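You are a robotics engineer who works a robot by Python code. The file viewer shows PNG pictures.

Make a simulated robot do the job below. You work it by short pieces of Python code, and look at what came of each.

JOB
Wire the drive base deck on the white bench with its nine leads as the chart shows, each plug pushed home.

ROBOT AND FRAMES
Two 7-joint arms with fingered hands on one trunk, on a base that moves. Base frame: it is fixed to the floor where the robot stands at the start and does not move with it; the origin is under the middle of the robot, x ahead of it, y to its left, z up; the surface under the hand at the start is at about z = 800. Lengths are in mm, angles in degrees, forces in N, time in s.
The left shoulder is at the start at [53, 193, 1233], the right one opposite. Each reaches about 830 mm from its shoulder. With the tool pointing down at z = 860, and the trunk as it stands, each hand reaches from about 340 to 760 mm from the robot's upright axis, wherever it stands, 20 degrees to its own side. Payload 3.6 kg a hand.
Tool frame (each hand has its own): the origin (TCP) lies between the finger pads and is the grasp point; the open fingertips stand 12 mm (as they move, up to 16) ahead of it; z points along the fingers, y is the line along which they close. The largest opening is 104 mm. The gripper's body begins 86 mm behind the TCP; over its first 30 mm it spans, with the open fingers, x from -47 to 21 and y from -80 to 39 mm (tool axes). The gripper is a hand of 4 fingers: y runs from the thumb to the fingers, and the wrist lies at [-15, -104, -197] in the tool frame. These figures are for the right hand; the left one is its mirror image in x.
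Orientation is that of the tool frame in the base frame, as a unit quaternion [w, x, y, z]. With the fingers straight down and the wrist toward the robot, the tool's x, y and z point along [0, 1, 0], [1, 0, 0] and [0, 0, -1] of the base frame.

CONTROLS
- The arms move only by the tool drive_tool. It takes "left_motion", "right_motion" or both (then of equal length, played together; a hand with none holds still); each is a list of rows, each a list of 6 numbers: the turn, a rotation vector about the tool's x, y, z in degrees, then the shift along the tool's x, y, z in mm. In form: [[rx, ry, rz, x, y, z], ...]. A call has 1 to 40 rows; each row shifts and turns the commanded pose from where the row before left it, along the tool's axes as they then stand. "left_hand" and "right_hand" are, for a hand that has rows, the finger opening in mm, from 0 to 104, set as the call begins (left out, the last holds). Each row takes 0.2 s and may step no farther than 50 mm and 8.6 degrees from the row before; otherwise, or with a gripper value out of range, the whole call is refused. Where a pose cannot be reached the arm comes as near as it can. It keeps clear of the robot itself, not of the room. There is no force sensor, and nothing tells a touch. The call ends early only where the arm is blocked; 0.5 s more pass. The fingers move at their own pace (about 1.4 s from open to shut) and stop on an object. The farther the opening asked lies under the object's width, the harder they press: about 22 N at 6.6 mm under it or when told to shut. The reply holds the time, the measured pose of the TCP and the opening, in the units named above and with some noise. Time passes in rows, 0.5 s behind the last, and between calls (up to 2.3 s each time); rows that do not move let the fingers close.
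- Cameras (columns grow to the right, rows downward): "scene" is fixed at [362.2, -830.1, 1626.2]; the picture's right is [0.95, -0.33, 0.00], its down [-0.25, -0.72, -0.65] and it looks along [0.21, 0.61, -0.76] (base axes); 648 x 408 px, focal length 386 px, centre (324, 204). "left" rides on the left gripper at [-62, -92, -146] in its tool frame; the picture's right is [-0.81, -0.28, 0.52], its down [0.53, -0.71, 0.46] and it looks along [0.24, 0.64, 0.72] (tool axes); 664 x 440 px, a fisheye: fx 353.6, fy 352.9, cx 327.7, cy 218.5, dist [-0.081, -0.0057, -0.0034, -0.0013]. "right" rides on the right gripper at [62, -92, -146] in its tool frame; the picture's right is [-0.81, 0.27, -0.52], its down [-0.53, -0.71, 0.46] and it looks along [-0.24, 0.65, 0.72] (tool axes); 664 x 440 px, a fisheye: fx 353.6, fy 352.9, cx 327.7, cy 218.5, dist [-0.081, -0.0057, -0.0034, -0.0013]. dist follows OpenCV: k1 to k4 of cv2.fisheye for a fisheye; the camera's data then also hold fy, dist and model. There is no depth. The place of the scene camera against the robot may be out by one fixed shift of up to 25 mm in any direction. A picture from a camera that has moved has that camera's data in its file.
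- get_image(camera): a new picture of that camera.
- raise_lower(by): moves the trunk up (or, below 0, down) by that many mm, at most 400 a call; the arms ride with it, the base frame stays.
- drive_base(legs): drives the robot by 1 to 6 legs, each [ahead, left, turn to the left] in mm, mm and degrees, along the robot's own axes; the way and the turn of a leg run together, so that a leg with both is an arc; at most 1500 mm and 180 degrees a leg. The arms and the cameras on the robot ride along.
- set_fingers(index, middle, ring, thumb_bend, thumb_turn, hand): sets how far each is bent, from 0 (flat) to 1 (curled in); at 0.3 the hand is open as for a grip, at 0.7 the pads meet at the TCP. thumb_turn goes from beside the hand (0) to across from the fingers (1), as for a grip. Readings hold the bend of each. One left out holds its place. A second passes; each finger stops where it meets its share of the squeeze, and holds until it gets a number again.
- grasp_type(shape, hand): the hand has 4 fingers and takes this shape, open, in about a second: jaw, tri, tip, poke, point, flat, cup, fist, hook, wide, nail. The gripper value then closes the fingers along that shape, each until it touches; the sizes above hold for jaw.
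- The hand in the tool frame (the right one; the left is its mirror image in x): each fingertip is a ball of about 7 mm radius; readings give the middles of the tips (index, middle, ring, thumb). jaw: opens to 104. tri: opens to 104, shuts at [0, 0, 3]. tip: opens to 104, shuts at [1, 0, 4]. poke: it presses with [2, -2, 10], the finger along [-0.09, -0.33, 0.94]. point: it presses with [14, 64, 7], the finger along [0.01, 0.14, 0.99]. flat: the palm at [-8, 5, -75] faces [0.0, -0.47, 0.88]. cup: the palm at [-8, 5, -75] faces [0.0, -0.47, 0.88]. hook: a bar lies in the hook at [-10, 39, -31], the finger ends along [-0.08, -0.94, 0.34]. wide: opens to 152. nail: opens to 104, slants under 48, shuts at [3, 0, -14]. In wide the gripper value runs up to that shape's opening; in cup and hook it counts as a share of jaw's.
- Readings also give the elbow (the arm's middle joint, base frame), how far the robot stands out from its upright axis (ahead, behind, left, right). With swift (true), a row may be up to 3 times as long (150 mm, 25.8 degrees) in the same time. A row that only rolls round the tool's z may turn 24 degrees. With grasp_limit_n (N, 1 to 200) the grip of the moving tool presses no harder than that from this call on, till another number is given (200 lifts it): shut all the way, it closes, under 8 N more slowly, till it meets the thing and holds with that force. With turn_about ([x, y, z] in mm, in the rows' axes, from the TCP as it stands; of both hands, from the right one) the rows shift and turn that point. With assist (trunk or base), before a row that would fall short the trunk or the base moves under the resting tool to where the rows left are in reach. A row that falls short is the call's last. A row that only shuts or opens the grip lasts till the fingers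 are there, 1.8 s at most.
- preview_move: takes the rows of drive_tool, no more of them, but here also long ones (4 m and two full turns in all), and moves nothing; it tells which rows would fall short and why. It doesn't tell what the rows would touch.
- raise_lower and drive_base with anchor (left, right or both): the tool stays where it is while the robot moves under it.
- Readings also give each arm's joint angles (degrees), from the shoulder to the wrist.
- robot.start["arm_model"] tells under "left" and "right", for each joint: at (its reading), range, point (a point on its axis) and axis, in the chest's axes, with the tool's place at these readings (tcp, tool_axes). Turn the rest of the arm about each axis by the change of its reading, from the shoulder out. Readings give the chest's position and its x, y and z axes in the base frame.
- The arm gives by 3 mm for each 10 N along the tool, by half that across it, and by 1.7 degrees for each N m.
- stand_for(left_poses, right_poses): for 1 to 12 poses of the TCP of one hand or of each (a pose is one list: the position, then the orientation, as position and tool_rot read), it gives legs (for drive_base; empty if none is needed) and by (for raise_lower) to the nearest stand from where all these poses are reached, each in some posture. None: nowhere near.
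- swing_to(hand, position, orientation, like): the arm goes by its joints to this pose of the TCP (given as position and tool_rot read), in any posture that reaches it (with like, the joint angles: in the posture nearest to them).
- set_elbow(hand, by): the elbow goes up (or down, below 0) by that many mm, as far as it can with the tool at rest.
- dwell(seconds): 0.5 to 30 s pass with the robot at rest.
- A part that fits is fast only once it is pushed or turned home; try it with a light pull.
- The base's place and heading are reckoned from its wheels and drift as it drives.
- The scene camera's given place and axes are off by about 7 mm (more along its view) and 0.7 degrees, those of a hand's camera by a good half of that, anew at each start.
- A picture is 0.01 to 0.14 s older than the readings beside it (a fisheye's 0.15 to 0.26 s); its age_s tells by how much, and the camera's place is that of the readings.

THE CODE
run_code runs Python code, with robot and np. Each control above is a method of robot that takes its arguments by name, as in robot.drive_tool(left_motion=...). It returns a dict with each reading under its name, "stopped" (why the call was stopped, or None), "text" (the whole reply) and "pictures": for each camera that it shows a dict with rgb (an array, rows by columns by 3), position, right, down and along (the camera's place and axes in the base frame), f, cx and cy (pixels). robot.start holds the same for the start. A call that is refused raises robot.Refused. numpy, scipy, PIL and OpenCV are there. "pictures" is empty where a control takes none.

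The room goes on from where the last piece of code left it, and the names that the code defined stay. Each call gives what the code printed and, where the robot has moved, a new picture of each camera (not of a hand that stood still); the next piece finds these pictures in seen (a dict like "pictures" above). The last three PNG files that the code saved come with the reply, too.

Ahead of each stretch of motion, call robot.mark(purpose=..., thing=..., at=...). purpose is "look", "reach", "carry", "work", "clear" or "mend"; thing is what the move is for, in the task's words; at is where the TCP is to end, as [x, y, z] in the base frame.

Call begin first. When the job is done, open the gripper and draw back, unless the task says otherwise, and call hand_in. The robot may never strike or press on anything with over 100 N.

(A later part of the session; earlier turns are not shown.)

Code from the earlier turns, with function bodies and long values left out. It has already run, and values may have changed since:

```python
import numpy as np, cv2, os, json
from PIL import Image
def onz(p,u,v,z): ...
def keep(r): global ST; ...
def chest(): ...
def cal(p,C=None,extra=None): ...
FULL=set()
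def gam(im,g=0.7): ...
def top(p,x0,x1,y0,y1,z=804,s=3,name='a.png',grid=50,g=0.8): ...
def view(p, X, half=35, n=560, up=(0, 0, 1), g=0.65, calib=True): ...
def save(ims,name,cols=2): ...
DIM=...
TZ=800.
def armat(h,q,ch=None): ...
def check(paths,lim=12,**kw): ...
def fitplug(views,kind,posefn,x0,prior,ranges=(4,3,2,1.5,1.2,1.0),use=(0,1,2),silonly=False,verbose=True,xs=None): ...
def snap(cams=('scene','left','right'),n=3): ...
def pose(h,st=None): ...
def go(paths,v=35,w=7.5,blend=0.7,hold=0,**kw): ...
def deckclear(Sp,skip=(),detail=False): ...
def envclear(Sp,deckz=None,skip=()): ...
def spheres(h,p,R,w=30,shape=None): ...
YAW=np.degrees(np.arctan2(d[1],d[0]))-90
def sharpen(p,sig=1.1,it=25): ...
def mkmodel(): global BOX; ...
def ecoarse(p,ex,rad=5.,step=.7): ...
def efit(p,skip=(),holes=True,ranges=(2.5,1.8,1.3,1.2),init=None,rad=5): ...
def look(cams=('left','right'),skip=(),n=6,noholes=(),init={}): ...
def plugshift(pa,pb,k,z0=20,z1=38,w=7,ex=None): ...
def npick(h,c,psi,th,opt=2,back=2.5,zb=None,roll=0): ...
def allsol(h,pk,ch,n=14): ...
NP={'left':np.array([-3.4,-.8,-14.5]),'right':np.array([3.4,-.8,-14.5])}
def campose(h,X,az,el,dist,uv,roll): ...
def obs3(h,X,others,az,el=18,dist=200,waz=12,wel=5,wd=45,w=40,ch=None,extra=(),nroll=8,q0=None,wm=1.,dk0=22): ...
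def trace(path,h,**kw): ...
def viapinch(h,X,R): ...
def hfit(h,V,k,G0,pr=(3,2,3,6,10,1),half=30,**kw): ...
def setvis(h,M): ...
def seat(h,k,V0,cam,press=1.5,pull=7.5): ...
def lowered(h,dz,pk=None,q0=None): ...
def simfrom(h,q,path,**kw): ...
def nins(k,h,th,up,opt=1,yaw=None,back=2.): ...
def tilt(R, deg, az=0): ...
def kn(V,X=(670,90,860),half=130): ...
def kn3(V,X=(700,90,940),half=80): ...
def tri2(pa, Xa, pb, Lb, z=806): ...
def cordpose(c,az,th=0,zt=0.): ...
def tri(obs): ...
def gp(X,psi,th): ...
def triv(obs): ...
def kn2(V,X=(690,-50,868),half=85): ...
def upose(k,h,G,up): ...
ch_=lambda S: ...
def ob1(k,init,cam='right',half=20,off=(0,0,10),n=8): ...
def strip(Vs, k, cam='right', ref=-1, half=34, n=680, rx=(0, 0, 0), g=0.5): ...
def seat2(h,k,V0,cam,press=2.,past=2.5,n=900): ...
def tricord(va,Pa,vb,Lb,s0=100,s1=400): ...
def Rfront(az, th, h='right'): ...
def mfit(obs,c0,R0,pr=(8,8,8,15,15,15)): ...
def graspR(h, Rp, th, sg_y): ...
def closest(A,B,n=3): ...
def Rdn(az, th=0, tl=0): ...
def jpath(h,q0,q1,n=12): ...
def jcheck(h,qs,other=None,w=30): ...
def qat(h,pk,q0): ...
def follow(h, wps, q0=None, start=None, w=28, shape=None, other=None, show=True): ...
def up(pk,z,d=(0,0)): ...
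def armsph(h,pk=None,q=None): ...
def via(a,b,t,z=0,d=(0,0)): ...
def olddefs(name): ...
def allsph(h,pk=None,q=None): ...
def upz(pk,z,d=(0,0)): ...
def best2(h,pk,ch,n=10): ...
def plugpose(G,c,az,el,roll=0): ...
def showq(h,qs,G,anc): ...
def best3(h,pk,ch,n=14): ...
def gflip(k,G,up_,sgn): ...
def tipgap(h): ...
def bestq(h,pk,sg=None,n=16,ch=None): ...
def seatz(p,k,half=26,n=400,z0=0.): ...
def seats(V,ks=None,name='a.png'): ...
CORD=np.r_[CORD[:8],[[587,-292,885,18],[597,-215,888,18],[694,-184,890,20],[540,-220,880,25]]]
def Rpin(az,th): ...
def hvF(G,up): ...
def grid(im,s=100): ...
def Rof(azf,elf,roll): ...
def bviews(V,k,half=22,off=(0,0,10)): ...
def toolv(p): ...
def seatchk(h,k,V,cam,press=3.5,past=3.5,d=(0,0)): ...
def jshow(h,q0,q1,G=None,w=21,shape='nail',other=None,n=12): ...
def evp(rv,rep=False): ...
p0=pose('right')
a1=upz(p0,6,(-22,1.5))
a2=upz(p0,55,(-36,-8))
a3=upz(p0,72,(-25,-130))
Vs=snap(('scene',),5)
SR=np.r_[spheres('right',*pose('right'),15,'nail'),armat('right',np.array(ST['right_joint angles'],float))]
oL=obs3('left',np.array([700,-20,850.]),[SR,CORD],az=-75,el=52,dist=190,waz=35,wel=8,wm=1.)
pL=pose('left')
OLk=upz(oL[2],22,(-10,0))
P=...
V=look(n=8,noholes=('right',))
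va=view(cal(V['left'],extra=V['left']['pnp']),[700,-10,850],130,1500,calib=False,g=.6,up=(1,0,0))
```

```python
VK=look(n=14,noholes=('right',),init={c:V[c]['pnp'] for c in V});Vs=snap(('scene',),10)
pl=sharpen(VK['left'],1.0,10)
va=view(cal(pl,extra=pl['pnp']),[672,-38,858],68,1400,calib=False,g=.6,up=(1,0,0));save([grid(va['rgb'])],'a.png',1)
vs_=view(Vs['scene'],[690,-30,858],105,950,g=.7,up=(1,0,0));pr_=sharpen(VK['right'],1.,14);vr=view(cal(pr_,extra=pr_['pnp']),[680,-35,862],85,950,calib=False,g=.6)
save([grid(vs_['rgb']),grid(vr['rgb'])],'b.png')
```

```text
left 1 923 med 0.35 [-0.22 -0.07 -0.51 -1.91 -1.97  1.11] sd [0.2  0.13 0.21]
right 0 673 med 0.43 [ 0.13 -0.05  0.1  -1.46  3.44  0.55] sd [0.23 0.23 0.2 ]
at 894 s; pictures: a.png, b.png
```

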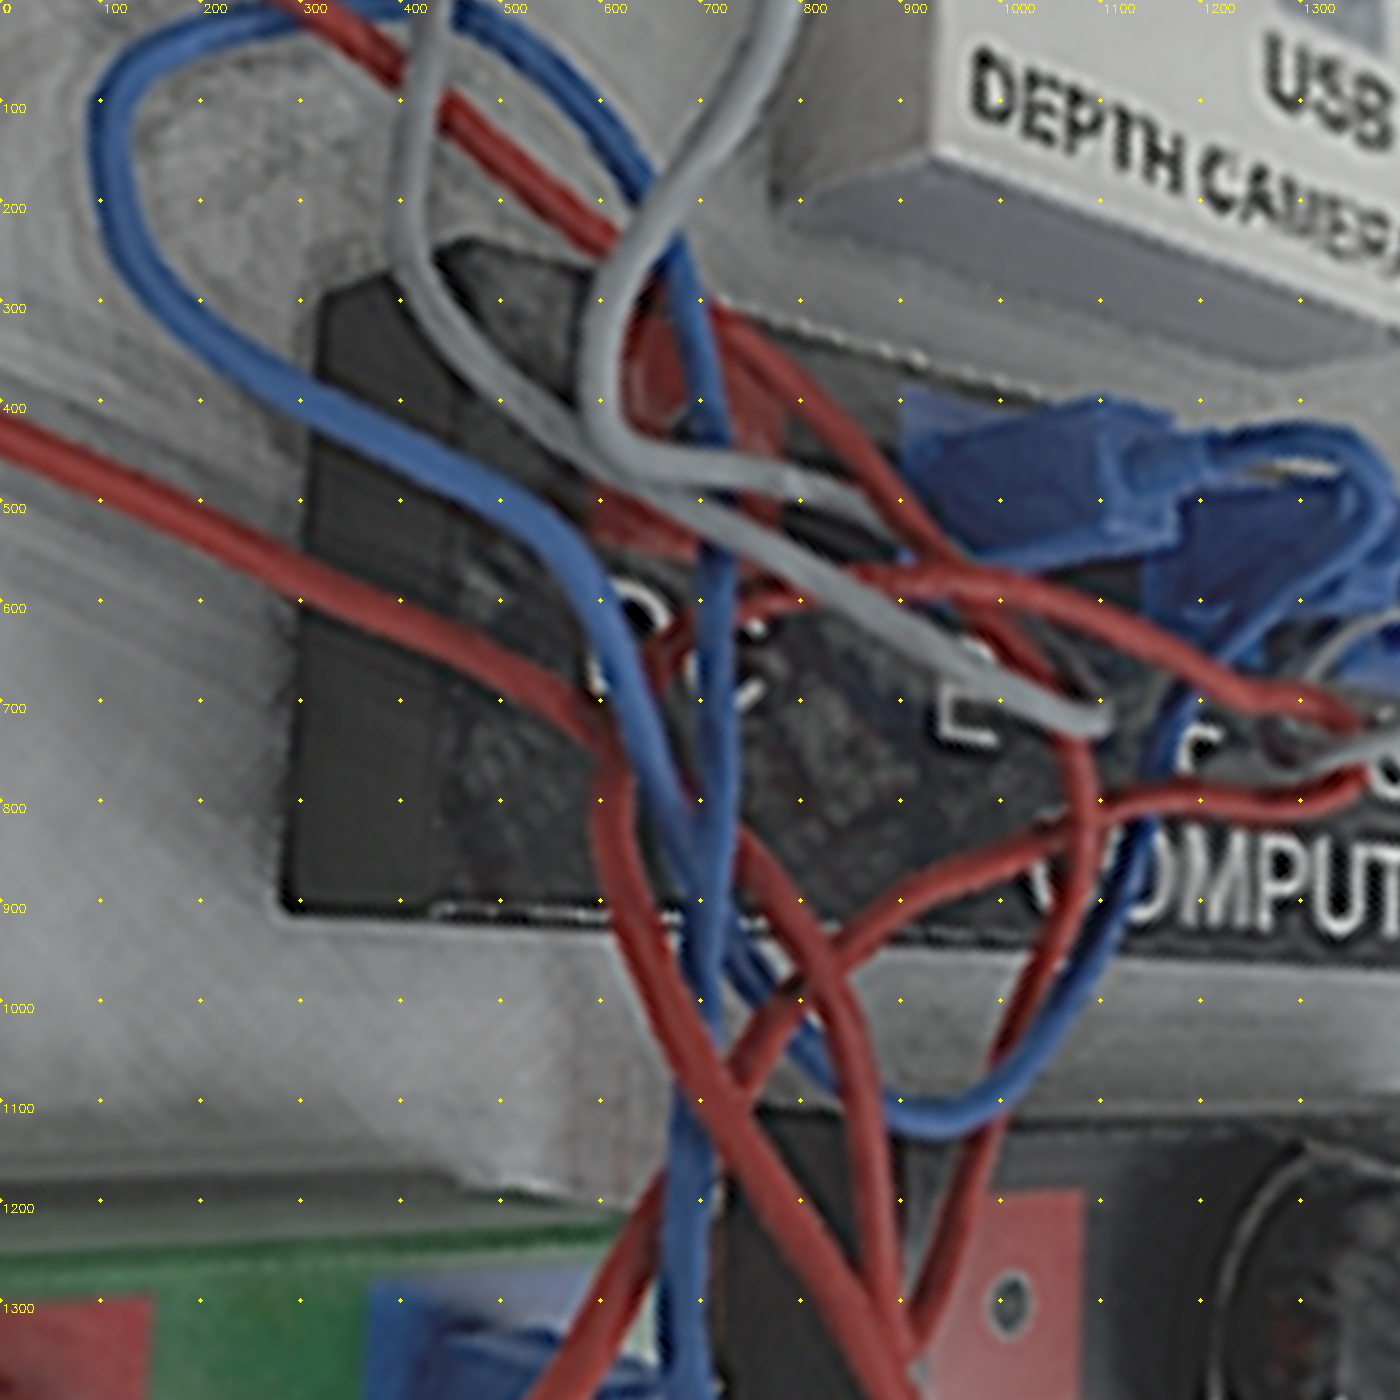

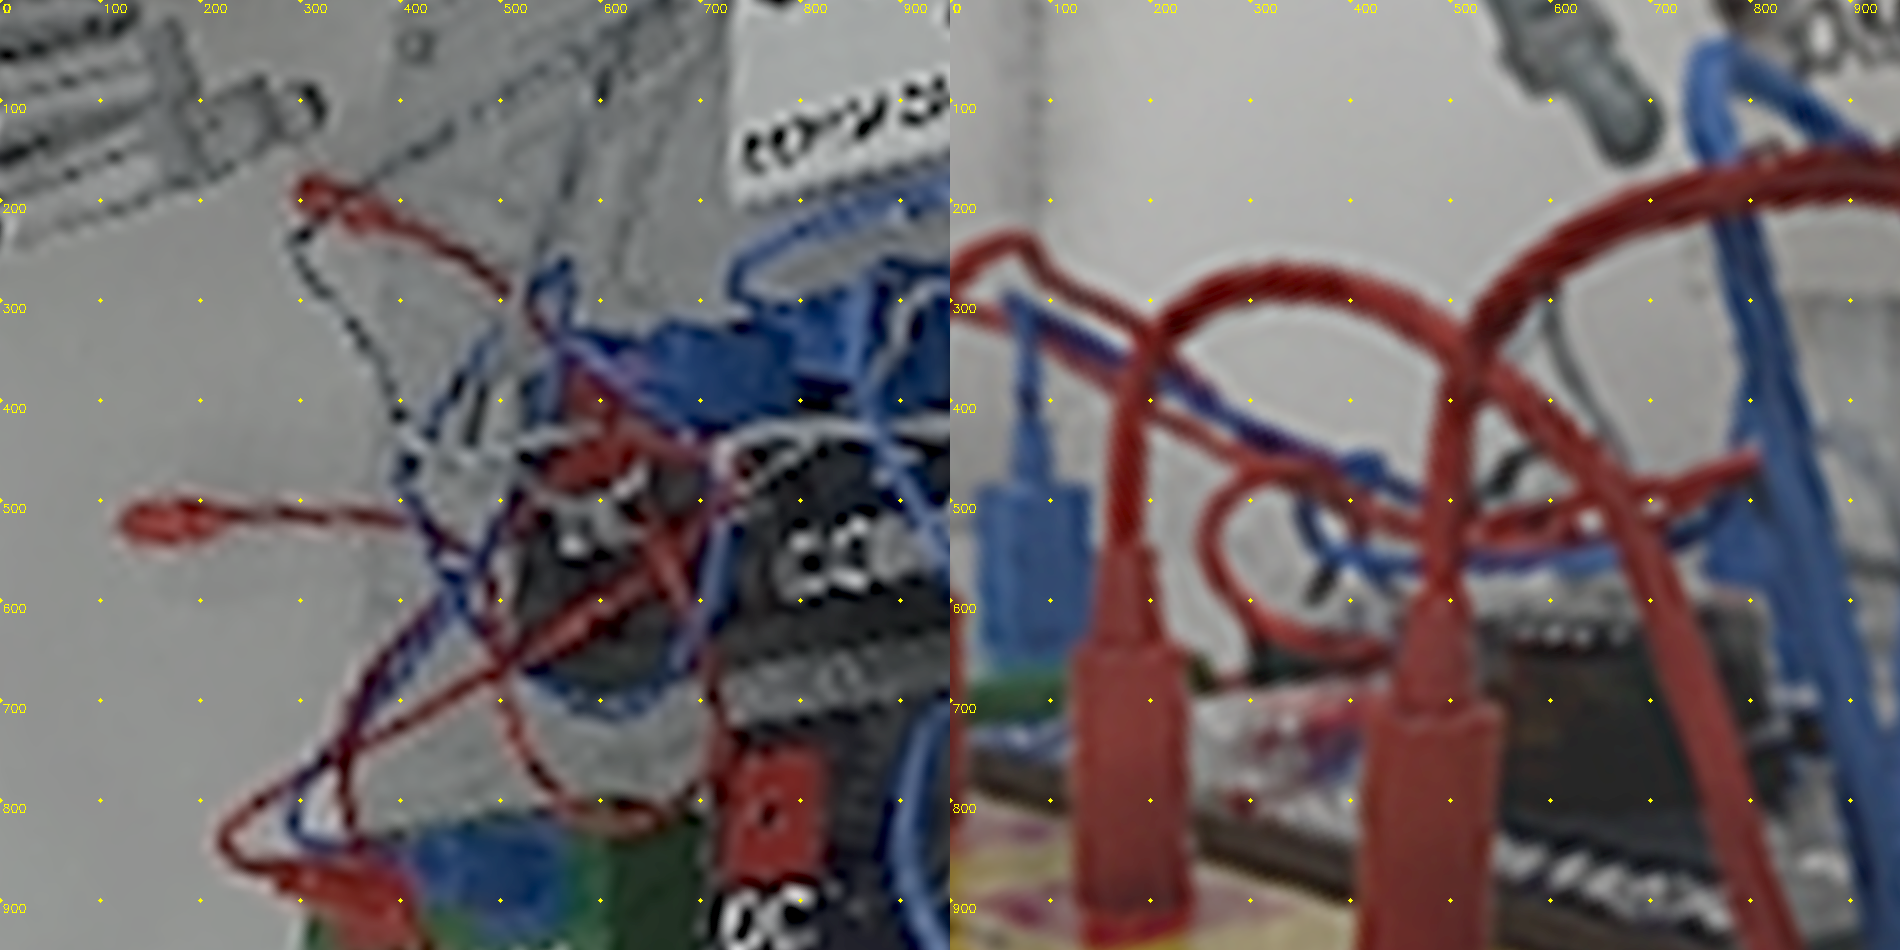

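```python
import inspect
VK=snap(('scene','left','right'),8)
Image.fromarray(cv2.resize(gam(VK['left']['rgb'],.7),None,fx=2.5,fy=2.5,interpolation=cv2.INTER_CUBIC)).save('a.png')
top(VK['left'],560,880,-200,220,z=812,s=4,name='b.png')
top(VK['scene'],400,900,-500,300,z=808,s=2,name='c.png')
print(pose('left'),pose('right'))
```

```text
(array([750.68, -36.32, 933.6 ]), array([[ 0.94, -0.1 ,  0.34],
       [-0.01, -0.96, -0.26],
       [ 0.35,  0.24, -0.9 ]])) (array([ 496.84, -300.98,  926.5 ]), array([[-0.26, -0.02,  0.97],
       [ 0.01,  1.  ,  0.02],
       [-0.97,  0.02, -0.26]]))
at 894 s; pictures: a.png, b.png, c.png
```

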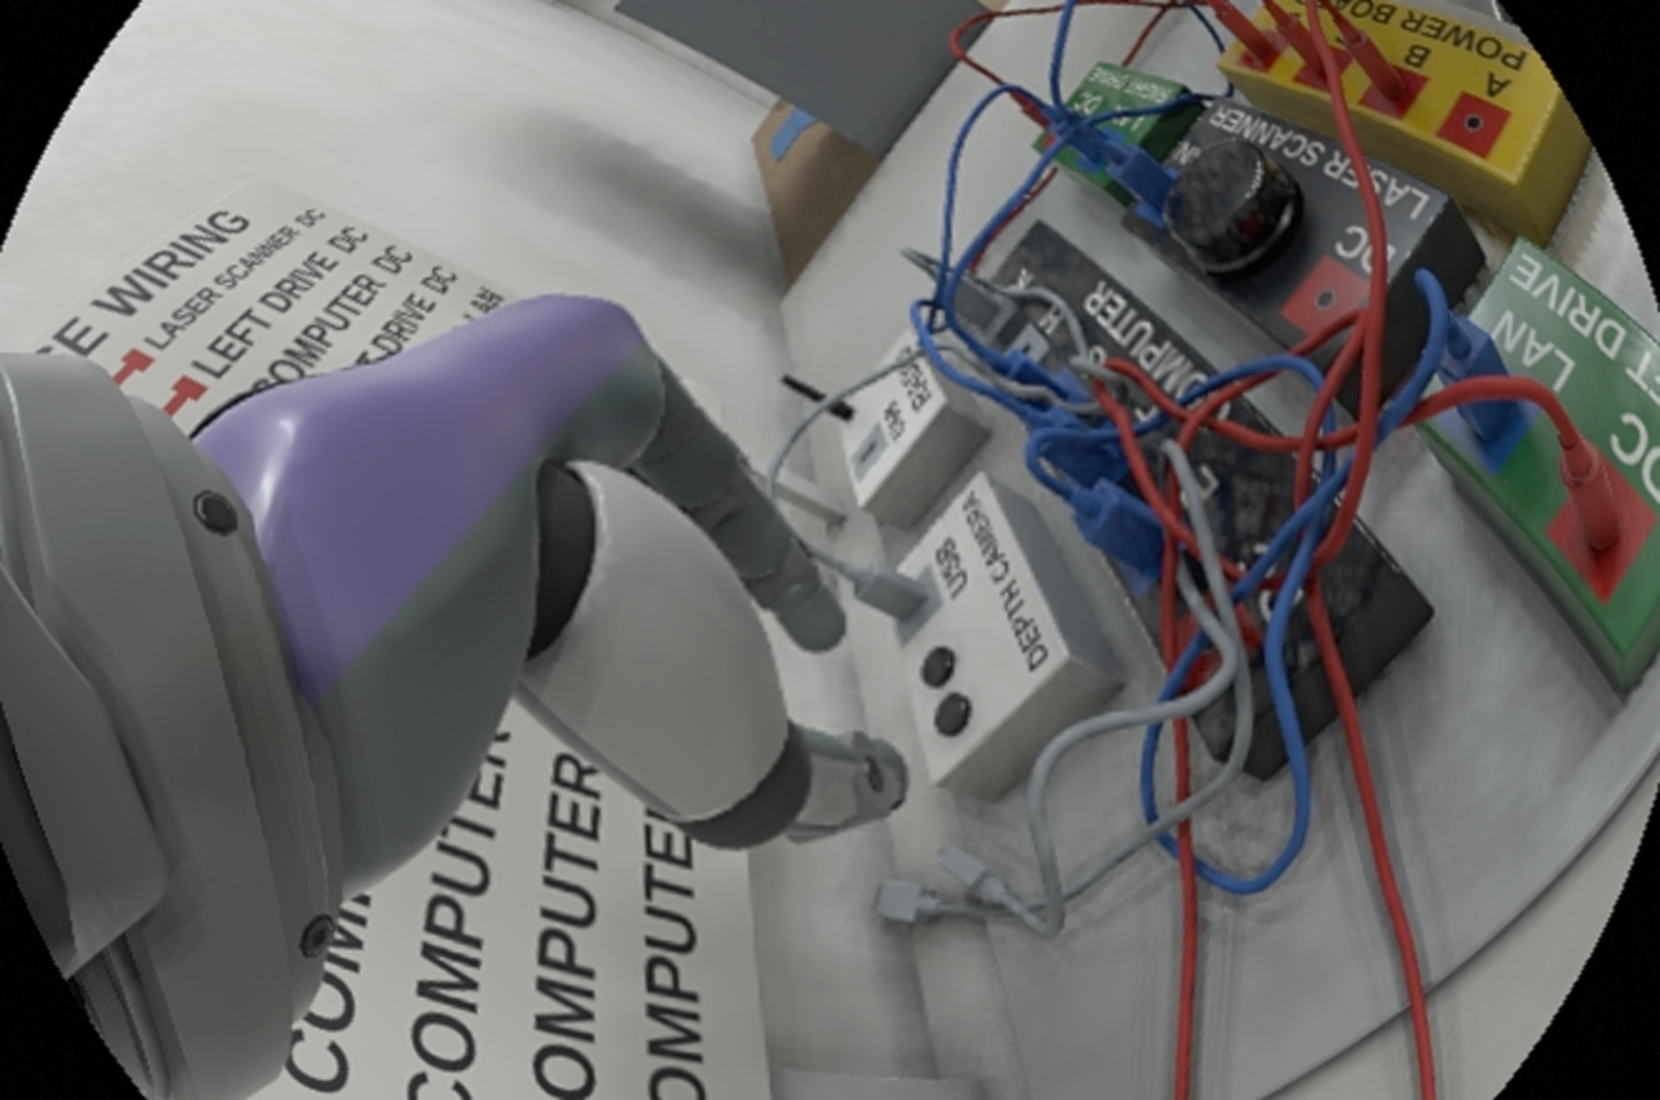

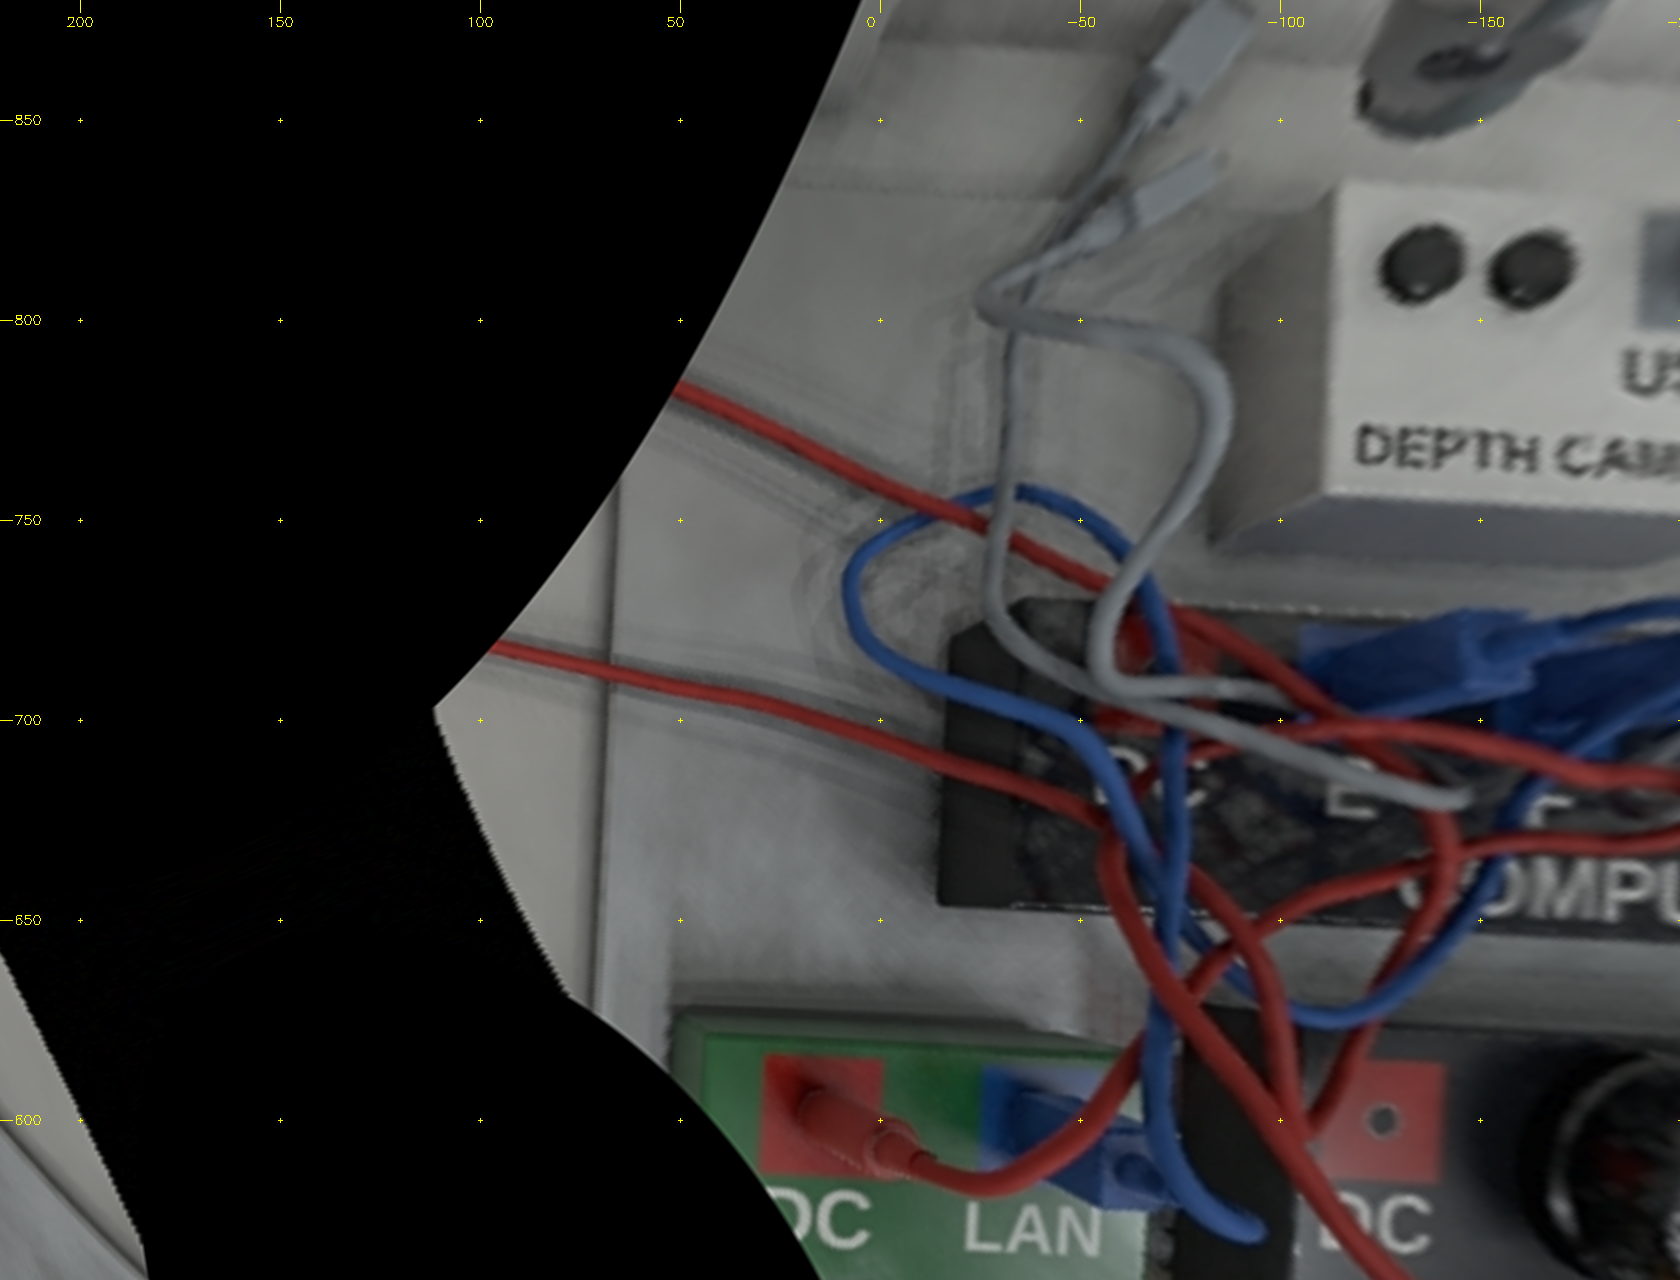

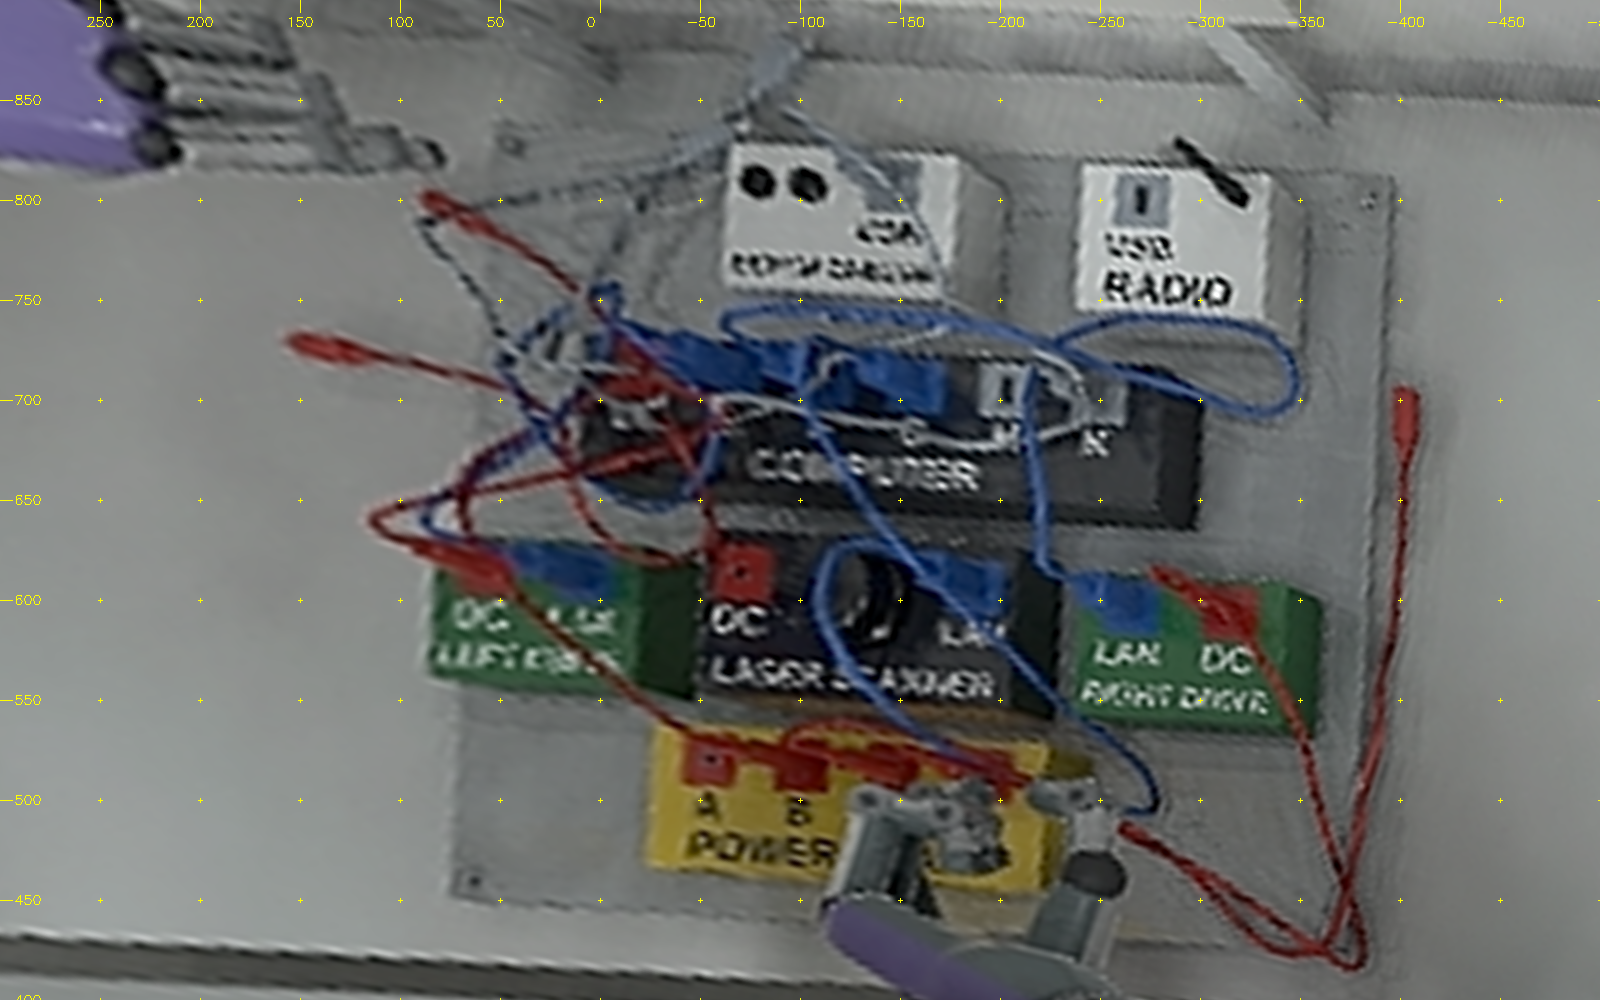

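```python
print(NP,DIM)
efit(VK['left'],holes=False); print(VK['left']['pnp'])
a=view(VK['left'],[825,-60,808],55,900);b=view(VK['scene'],[800,-100,830],130,900)
save([a,b],'a.png')
a=view(VK['right'],[690,-180,860],130,900);b=view(VK['left'],[700,-220,850],100,900)
save([a,b],'b.png')
```

```text
{'left': array([ -3.4,  -0.8, -14.5]), 'right': array([  3.4,  -0.8, -14.5])} {'LAN': {'L': 25, 'W': 15, 'T': 11.6, 'l': 12, 'w': 11.7, 't': 8, 'r0': 3.9, 'r1': 2.4, 'rl': 10}, 'USB': {'L': 25, 'W': 15.5, 'T': 8, 'l': 8.5, 'w': 12, 't': 4.5, 'r0': 3.6, 'r1': 2.5, 'rl': 9.5}, 'DC': {'L': 25, 'W': 11.4, 'T': 11.4, 'l': 9.2, 'w': 5.2, 't': 5.2, 'r0': 4, 'r1': 2.8, 'rl': 10}}
left 0 919 med 0.35 [-0.21 -0.06 -0.51 -1.88 -1.98  1.14] sd [0.2  0.13 0.22]
[-0.21 -0.06 -0.51 -1.88 -1.98  1.14]
at 894 s; pictures: a.png, b.png
```

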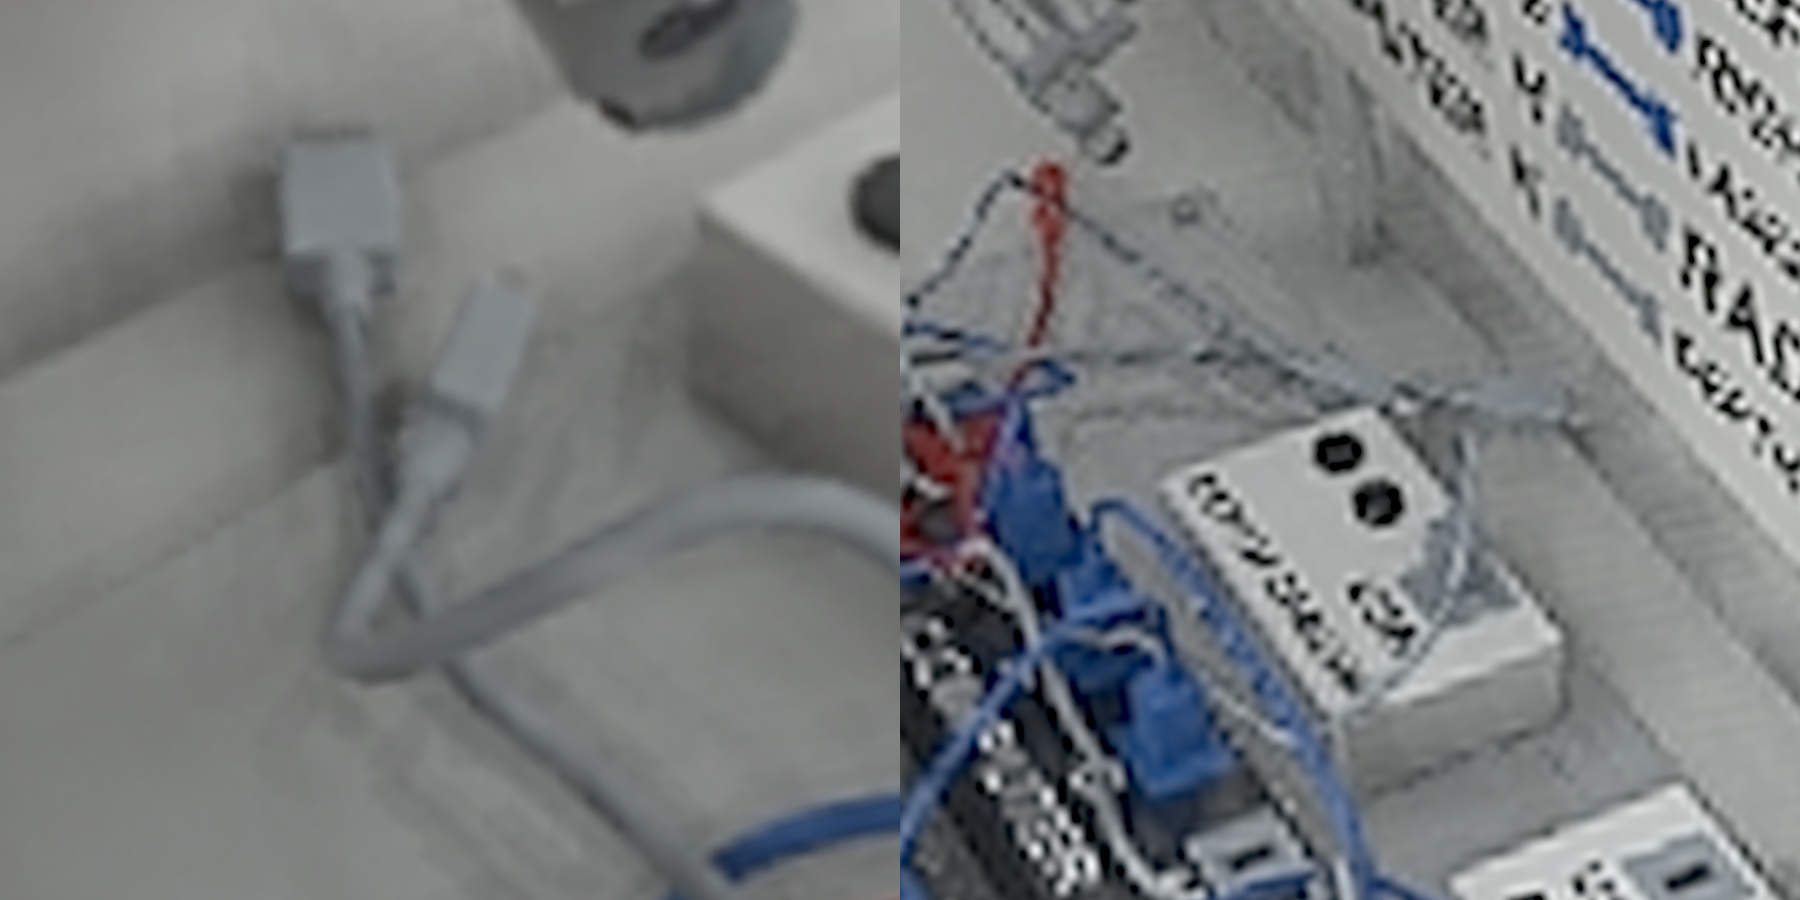

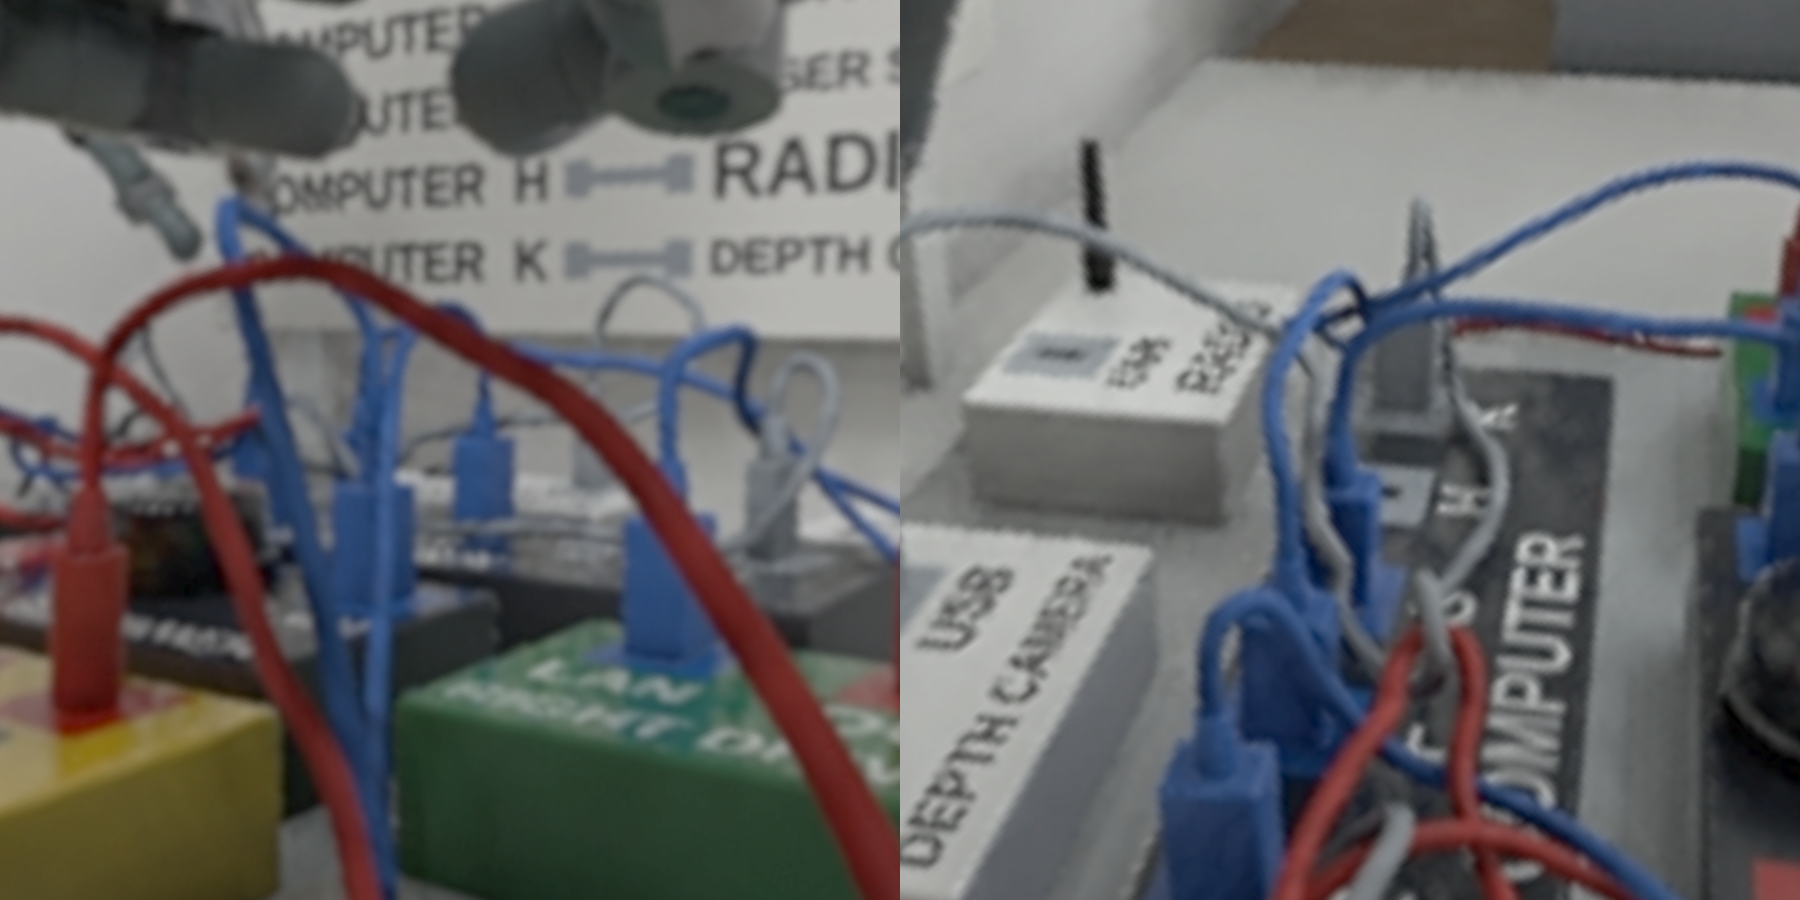

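```python
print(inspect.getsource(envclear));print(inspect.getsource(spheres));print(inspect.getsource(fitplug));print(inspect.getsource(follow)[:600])
pL=cal(VK['left'],extra=VK['left']['pnp'])
va=view(pL,[825,-60,808],55,900,calib=False)
for u in [(340,195),(340,140),(340,260),(478,345),(505,295),(455,400)]:
    print(u,[onz(va,*u,z).round(1) for z in (806,810,820)])
```

```text
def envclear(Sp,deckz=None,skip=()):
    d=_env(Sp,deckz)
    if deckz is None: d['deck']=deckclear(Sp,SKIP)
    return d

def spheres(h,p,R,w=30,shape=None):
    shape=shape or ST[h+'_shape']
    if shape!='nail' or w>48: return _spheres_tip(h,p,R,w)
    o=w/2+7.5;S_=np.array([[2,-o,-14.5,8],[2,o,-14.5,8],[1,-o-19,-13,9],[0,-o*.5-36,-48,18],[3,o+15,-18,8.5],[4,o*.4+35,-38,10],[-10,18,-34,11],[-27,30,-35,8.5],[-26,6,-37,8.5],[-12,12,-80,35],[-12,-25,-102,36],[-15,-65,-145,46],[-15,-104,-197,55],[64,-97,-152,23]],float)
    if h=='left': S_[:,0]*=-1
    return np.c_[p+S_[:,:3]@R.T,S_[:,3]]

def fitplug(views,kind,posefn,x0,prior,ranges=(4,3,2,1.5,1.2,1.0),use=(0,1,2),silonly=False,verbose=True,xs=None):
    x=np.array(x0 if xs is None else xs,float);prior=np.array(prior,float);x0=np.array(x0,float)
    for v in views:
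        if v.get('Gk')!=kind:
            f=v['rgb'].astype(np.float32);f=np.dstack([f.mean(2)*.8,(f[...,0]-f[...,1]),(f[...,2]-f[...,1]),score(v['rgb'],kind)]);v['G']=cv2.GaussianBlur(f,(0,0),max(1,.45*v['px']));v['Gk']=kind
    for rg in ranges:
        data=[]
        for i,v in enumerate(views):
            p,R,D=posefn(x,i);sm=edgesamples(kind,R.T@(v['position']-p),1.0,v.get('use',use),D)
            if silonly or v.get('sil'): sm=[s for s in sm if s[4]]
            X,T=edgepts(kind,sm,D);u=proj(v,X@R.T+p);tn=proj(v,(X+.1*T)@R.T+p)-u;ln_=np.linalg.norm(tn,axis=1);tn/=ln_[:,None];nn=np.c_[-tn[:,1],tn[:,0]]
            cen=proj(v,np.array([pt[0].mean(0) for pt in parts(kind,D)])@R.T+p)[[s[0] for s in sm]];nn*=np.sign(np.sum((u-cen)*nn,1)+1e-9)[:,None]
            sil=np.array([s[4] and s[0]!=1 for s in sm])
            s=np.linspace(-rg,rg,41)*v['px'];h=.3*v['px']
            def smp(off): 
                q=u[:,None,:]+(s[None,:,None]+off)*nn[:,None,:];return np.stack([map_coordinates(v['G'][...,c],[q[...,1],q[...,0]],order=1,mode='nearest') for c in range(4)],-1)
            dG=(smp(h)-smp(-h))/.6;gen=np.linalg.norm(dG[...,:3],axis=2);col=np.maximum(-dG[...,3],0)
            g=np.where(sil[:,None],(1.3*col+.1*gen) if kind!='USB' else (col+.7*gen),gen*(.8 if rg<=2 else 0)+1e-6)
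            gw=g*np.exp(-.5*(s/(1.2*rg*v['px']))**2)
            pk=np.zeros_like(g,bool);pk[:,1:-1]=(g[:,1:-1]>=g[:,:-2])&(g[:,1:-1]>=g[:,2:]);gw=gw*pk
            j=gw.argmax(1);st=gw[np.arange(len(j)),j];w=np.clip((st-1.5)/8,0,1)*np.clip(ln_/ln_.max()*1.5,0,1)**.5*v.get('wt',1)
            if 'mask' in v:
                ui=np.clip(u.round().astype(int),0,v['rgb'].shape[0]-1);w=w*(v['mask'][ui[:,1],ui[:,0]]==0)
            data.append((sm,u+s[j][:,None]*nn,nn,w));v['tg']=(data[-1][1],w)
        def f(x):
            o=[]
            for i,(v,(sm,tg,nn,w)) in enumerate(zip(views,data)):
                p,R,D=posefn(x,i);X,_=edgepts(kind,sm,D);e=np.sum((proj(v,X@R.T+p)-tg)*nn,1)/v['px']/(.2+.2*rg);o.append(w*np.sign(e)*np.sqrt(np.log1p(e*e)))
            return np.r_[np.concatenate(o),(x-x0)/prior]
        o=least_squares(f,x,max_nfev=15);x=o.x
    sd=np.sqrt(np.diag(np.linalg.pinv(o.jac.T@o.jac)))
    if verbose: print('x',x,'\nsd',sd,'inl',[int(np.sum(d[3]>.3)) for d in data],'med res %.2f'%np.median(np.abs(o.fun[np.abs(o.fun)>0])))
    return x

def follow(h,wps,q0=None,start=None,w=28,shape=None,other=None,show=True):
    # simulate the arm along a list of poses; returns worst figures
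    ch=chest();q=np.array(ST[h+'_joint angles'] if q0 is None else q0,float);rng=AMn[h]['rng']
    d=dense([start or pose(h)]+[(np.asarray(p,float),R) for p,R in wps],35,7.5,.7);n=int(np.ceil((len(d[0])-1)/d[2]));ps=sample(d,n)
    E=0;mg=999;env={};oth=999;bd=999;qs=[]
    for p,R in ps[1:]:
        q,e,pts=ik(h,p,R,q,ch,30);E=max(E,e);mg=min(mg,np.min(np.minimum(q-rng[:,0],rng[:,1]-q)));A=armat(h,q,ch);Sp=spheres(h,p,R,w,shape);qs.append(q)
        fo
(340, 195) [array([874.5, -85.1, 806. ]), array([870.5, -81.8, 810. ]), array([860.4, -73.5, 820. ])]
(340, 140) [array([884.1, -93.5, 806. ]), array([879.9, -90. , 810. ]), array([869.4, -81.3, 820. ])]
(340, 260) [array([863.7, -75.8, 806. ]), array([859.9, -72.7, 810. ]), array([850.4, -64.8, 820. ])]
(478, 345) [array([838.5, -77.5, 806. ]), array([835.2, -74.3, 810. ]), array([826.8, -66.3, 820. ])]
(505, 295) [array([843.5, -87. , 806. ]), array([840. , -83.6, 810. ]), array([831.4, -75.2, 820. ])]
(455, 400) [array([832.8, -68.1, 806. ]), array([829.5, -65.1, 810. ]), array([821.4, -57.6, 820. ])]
at 894 s; pictures: none, as the robot has not moved
```

```python
ch=chest()
for k,h,opt,yaw,nm in [('H','left',2,YAW,'L2 width'),('H','left',2,YAW-90,'L2 thick'),('H','left',1,YAW,'L1 width'),('H','left',1,YAW+90,'L1 thick'),('H','right',2,YAW+90,'R2 thick'),('H','right',2,YAW,'R2 width'),('H','right',1,YAW,'R1 width'),('RAD','left',1,YAW,'L1 width'),('RAD','left',2,YAW-90,'L2 thick'),('RAD','left',1,YAW+90,'L1 thick')]:
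    for th in (28,50):
        pk=nins(k,h,th,0,opt=opt,yaw=yaw,back=4)
        print(k,nm,th,'deck',round(deckclear(spheres(h,*pk,12,'nail'),(k,)),1),best3(h,pk,ch,8))
```

```text
H L2 width 28 deck -20 s12 m12 c50 [100, -6, -130, 73, 42, -103, 72] e[530, -158, 1145] / s6 m6 c42 [92, -1, -117, 73, -154, 109, -117] e[521, -134, 1108]
H L2 width 50 deck -5 s13 m16 c13 [51, 4, -52, 89, -27, -99, 25] e[402, -102, 965] / s19 m19 c98 [108, 4, -128, 89, -135, 89, -94] e[545, -102, 1188]
H L2 thick 28 deck -5 s39 m39 c56 [81, 47, -103, 105, -40, -23, 35] e[430, 108, 1103] / s20 m31 c20 [30, 29, -31, 105, -133, 29, 88] e[299, 37, 956]
H L2 thick 50 deck -5 s40 m42 c78 [73, 46, -80, 102, 52, -26, -45] e[422, 102, 1083] / s36 m36 c42 [41, 28, -32, 102, -128, 53, 103] e[349, 31, 970]
H L1 width 28 deck -18 s22 m42 c22 [82, 47, -105, 87, -121, -15, -101] e[435, 105, 1106] / s16 m16 c16 [61, 46, -73, 87, -32, 10, 156] e[389, 104, 1051]
H L1 width 50 deck -21 s36 m36 c73 [93, 47, -111, 98, 9, -15, 124] e[453, 105, 1143] / s34 m34 c52 [50, 41, -50, 98, -130, 35, -129] e[368, 85, 1016]
H L1 thick 28 deck -23 s1 m19 c1 [30, -1, -42, 89, -62, -83, 153] e[300, -128, 924] / s4 m4 c23 [91, 7, -125, 89, -160, 109, 34] e[519, -91, 1100]
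H L1 thick 50 deck -6 s11 m11 c73 [99, 8, -122, 92, 41, -100, -161] e[535, -83, 1144] / s5 m5 c53 [83, 14, -101, 92, -159, 109, 4] e[503, -53, 1075]
H R2 thick 28 deck -5 s40 m44 c50 [51, 21, -66, 98, -11, -35, -22] e[389, -573, 972] / s-33 m3 c56 [22, -13, -19, 98, -161, 39, 74] e[258, -408, 927]
H R2 thick 50 deck -5 s40 m47 c78 [83, 24, -95, 96, 20, -37, 0] e[490, -589, 1084] / s9 m9 c63 [58, 19, -62, 96, -155, 47, 145] e[421, -566, 992]
H R2 width 28 deck -20 none
H R2 width 50 deck -5 s7 m7 c61 [77, -16, -83, 54, 4, -104, 56] e[472, -376, 1061] / s4 m4 c71 [84, -16, -95, 54, -160, 102, -116] e[488, -376, 1087]
H R1 width 28 deck -18 s40 m50 c50 [54, 27, -64, 89, 15, -15, 99] e[393, -606, 988] / s17 m17 c50 [74, 30, -95, 89, 147, 19, -12] e[453, -620, 1052]
H R1 width 50 deck -21 s40 m48 c61 [76, 28, -89, 96, 13, -40, 113] e[465, -608, 1059] / s2 m2 c51 [44, 14, -43, 96, -162, 50, -117] e[364, -544, 951]
RAD L1 width 28 deck -15 s2 m2 c11 [75, 28, -83, 61, 162, -15, -31] e[467, 16, 1056]
RAD L1 width 50 deck 5 s40 m52 c65 [81, 29, -85, 73, 60, -20, 62] e[481, 23, 1083] / s25 m25 c37 [57, 17, -39, 73, -130, 43, -147] e[427, -28, 994]
RAD L2 thick 28 deck -5 s40 m48 c59 [84, 30, -99, 82, -32, -15, 32] e[483, 28, 1090] / s19 m19 c73 [101, 23, -128, 82, 131, 27, -108] e[522, -2, 1155]
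RAD L2 thick 50 deck 4 s40 m50 c86 [88, 27, -92, 76, 73, -19, -56] e[498, 14, 1107] / s20 m20 c23 [50, -3, -12, 76, -142, 64, 81] e[405, -122, 968]
RAD L1 thick 28 deck -13 s2 m2 c2 [78, -4, -100, 55, 0, -94, -170] e[487, -154, 1053] / s9 m9 c14 [89, -9, -123, 55, -155, 92, 23] e[508, -174, 1097]
RAD L1 thick 50 deck 3 s17 m17 c30 [69, -6, -67, 56, -11, -96, 155] e[467, -164, 1029] / s16 m16 c71 [95, -7, -116, 56, -139, 89, 1] e[522, -166, 1124]
at 894 s; pictures: none, as the robot has not moved
```

```python
VK=snap(('scene','left'),16);efit(VK['left'],holes=False,init=[-0.21,-0.06,-0.51,-1.88,-1.98,1.14])
pL=cal(VK['left'],extra=VK['left']['pnp'])
v=view(pL,[828,-66,818],26,640,calib=False,g=.8)
ims=[]
def cs(im):
    f=im.astype(float);lo,hi=np.percentile(f,1),np.percentile(f,99.5);return np.clip((f-lo)/(hi-lo)*255,0,255).astype(np.uint8)
save([cs(v['rgb']),cs(view(pL,[870,-82,808],30,640,calib=False,g=.8)['rgb'])],'a.png')
print(v['position'],v['along'])
```

```text
left 0 921 med 0.35 [-0.21 -0.07 -0.51 -1.9  -1.98  1.15] sd [0.2  0.13 0.22]
[ 656.34   95.65 1023.33] [ 0.55 -0.52 -0.66]
at 894 s; pictures: a.png
```

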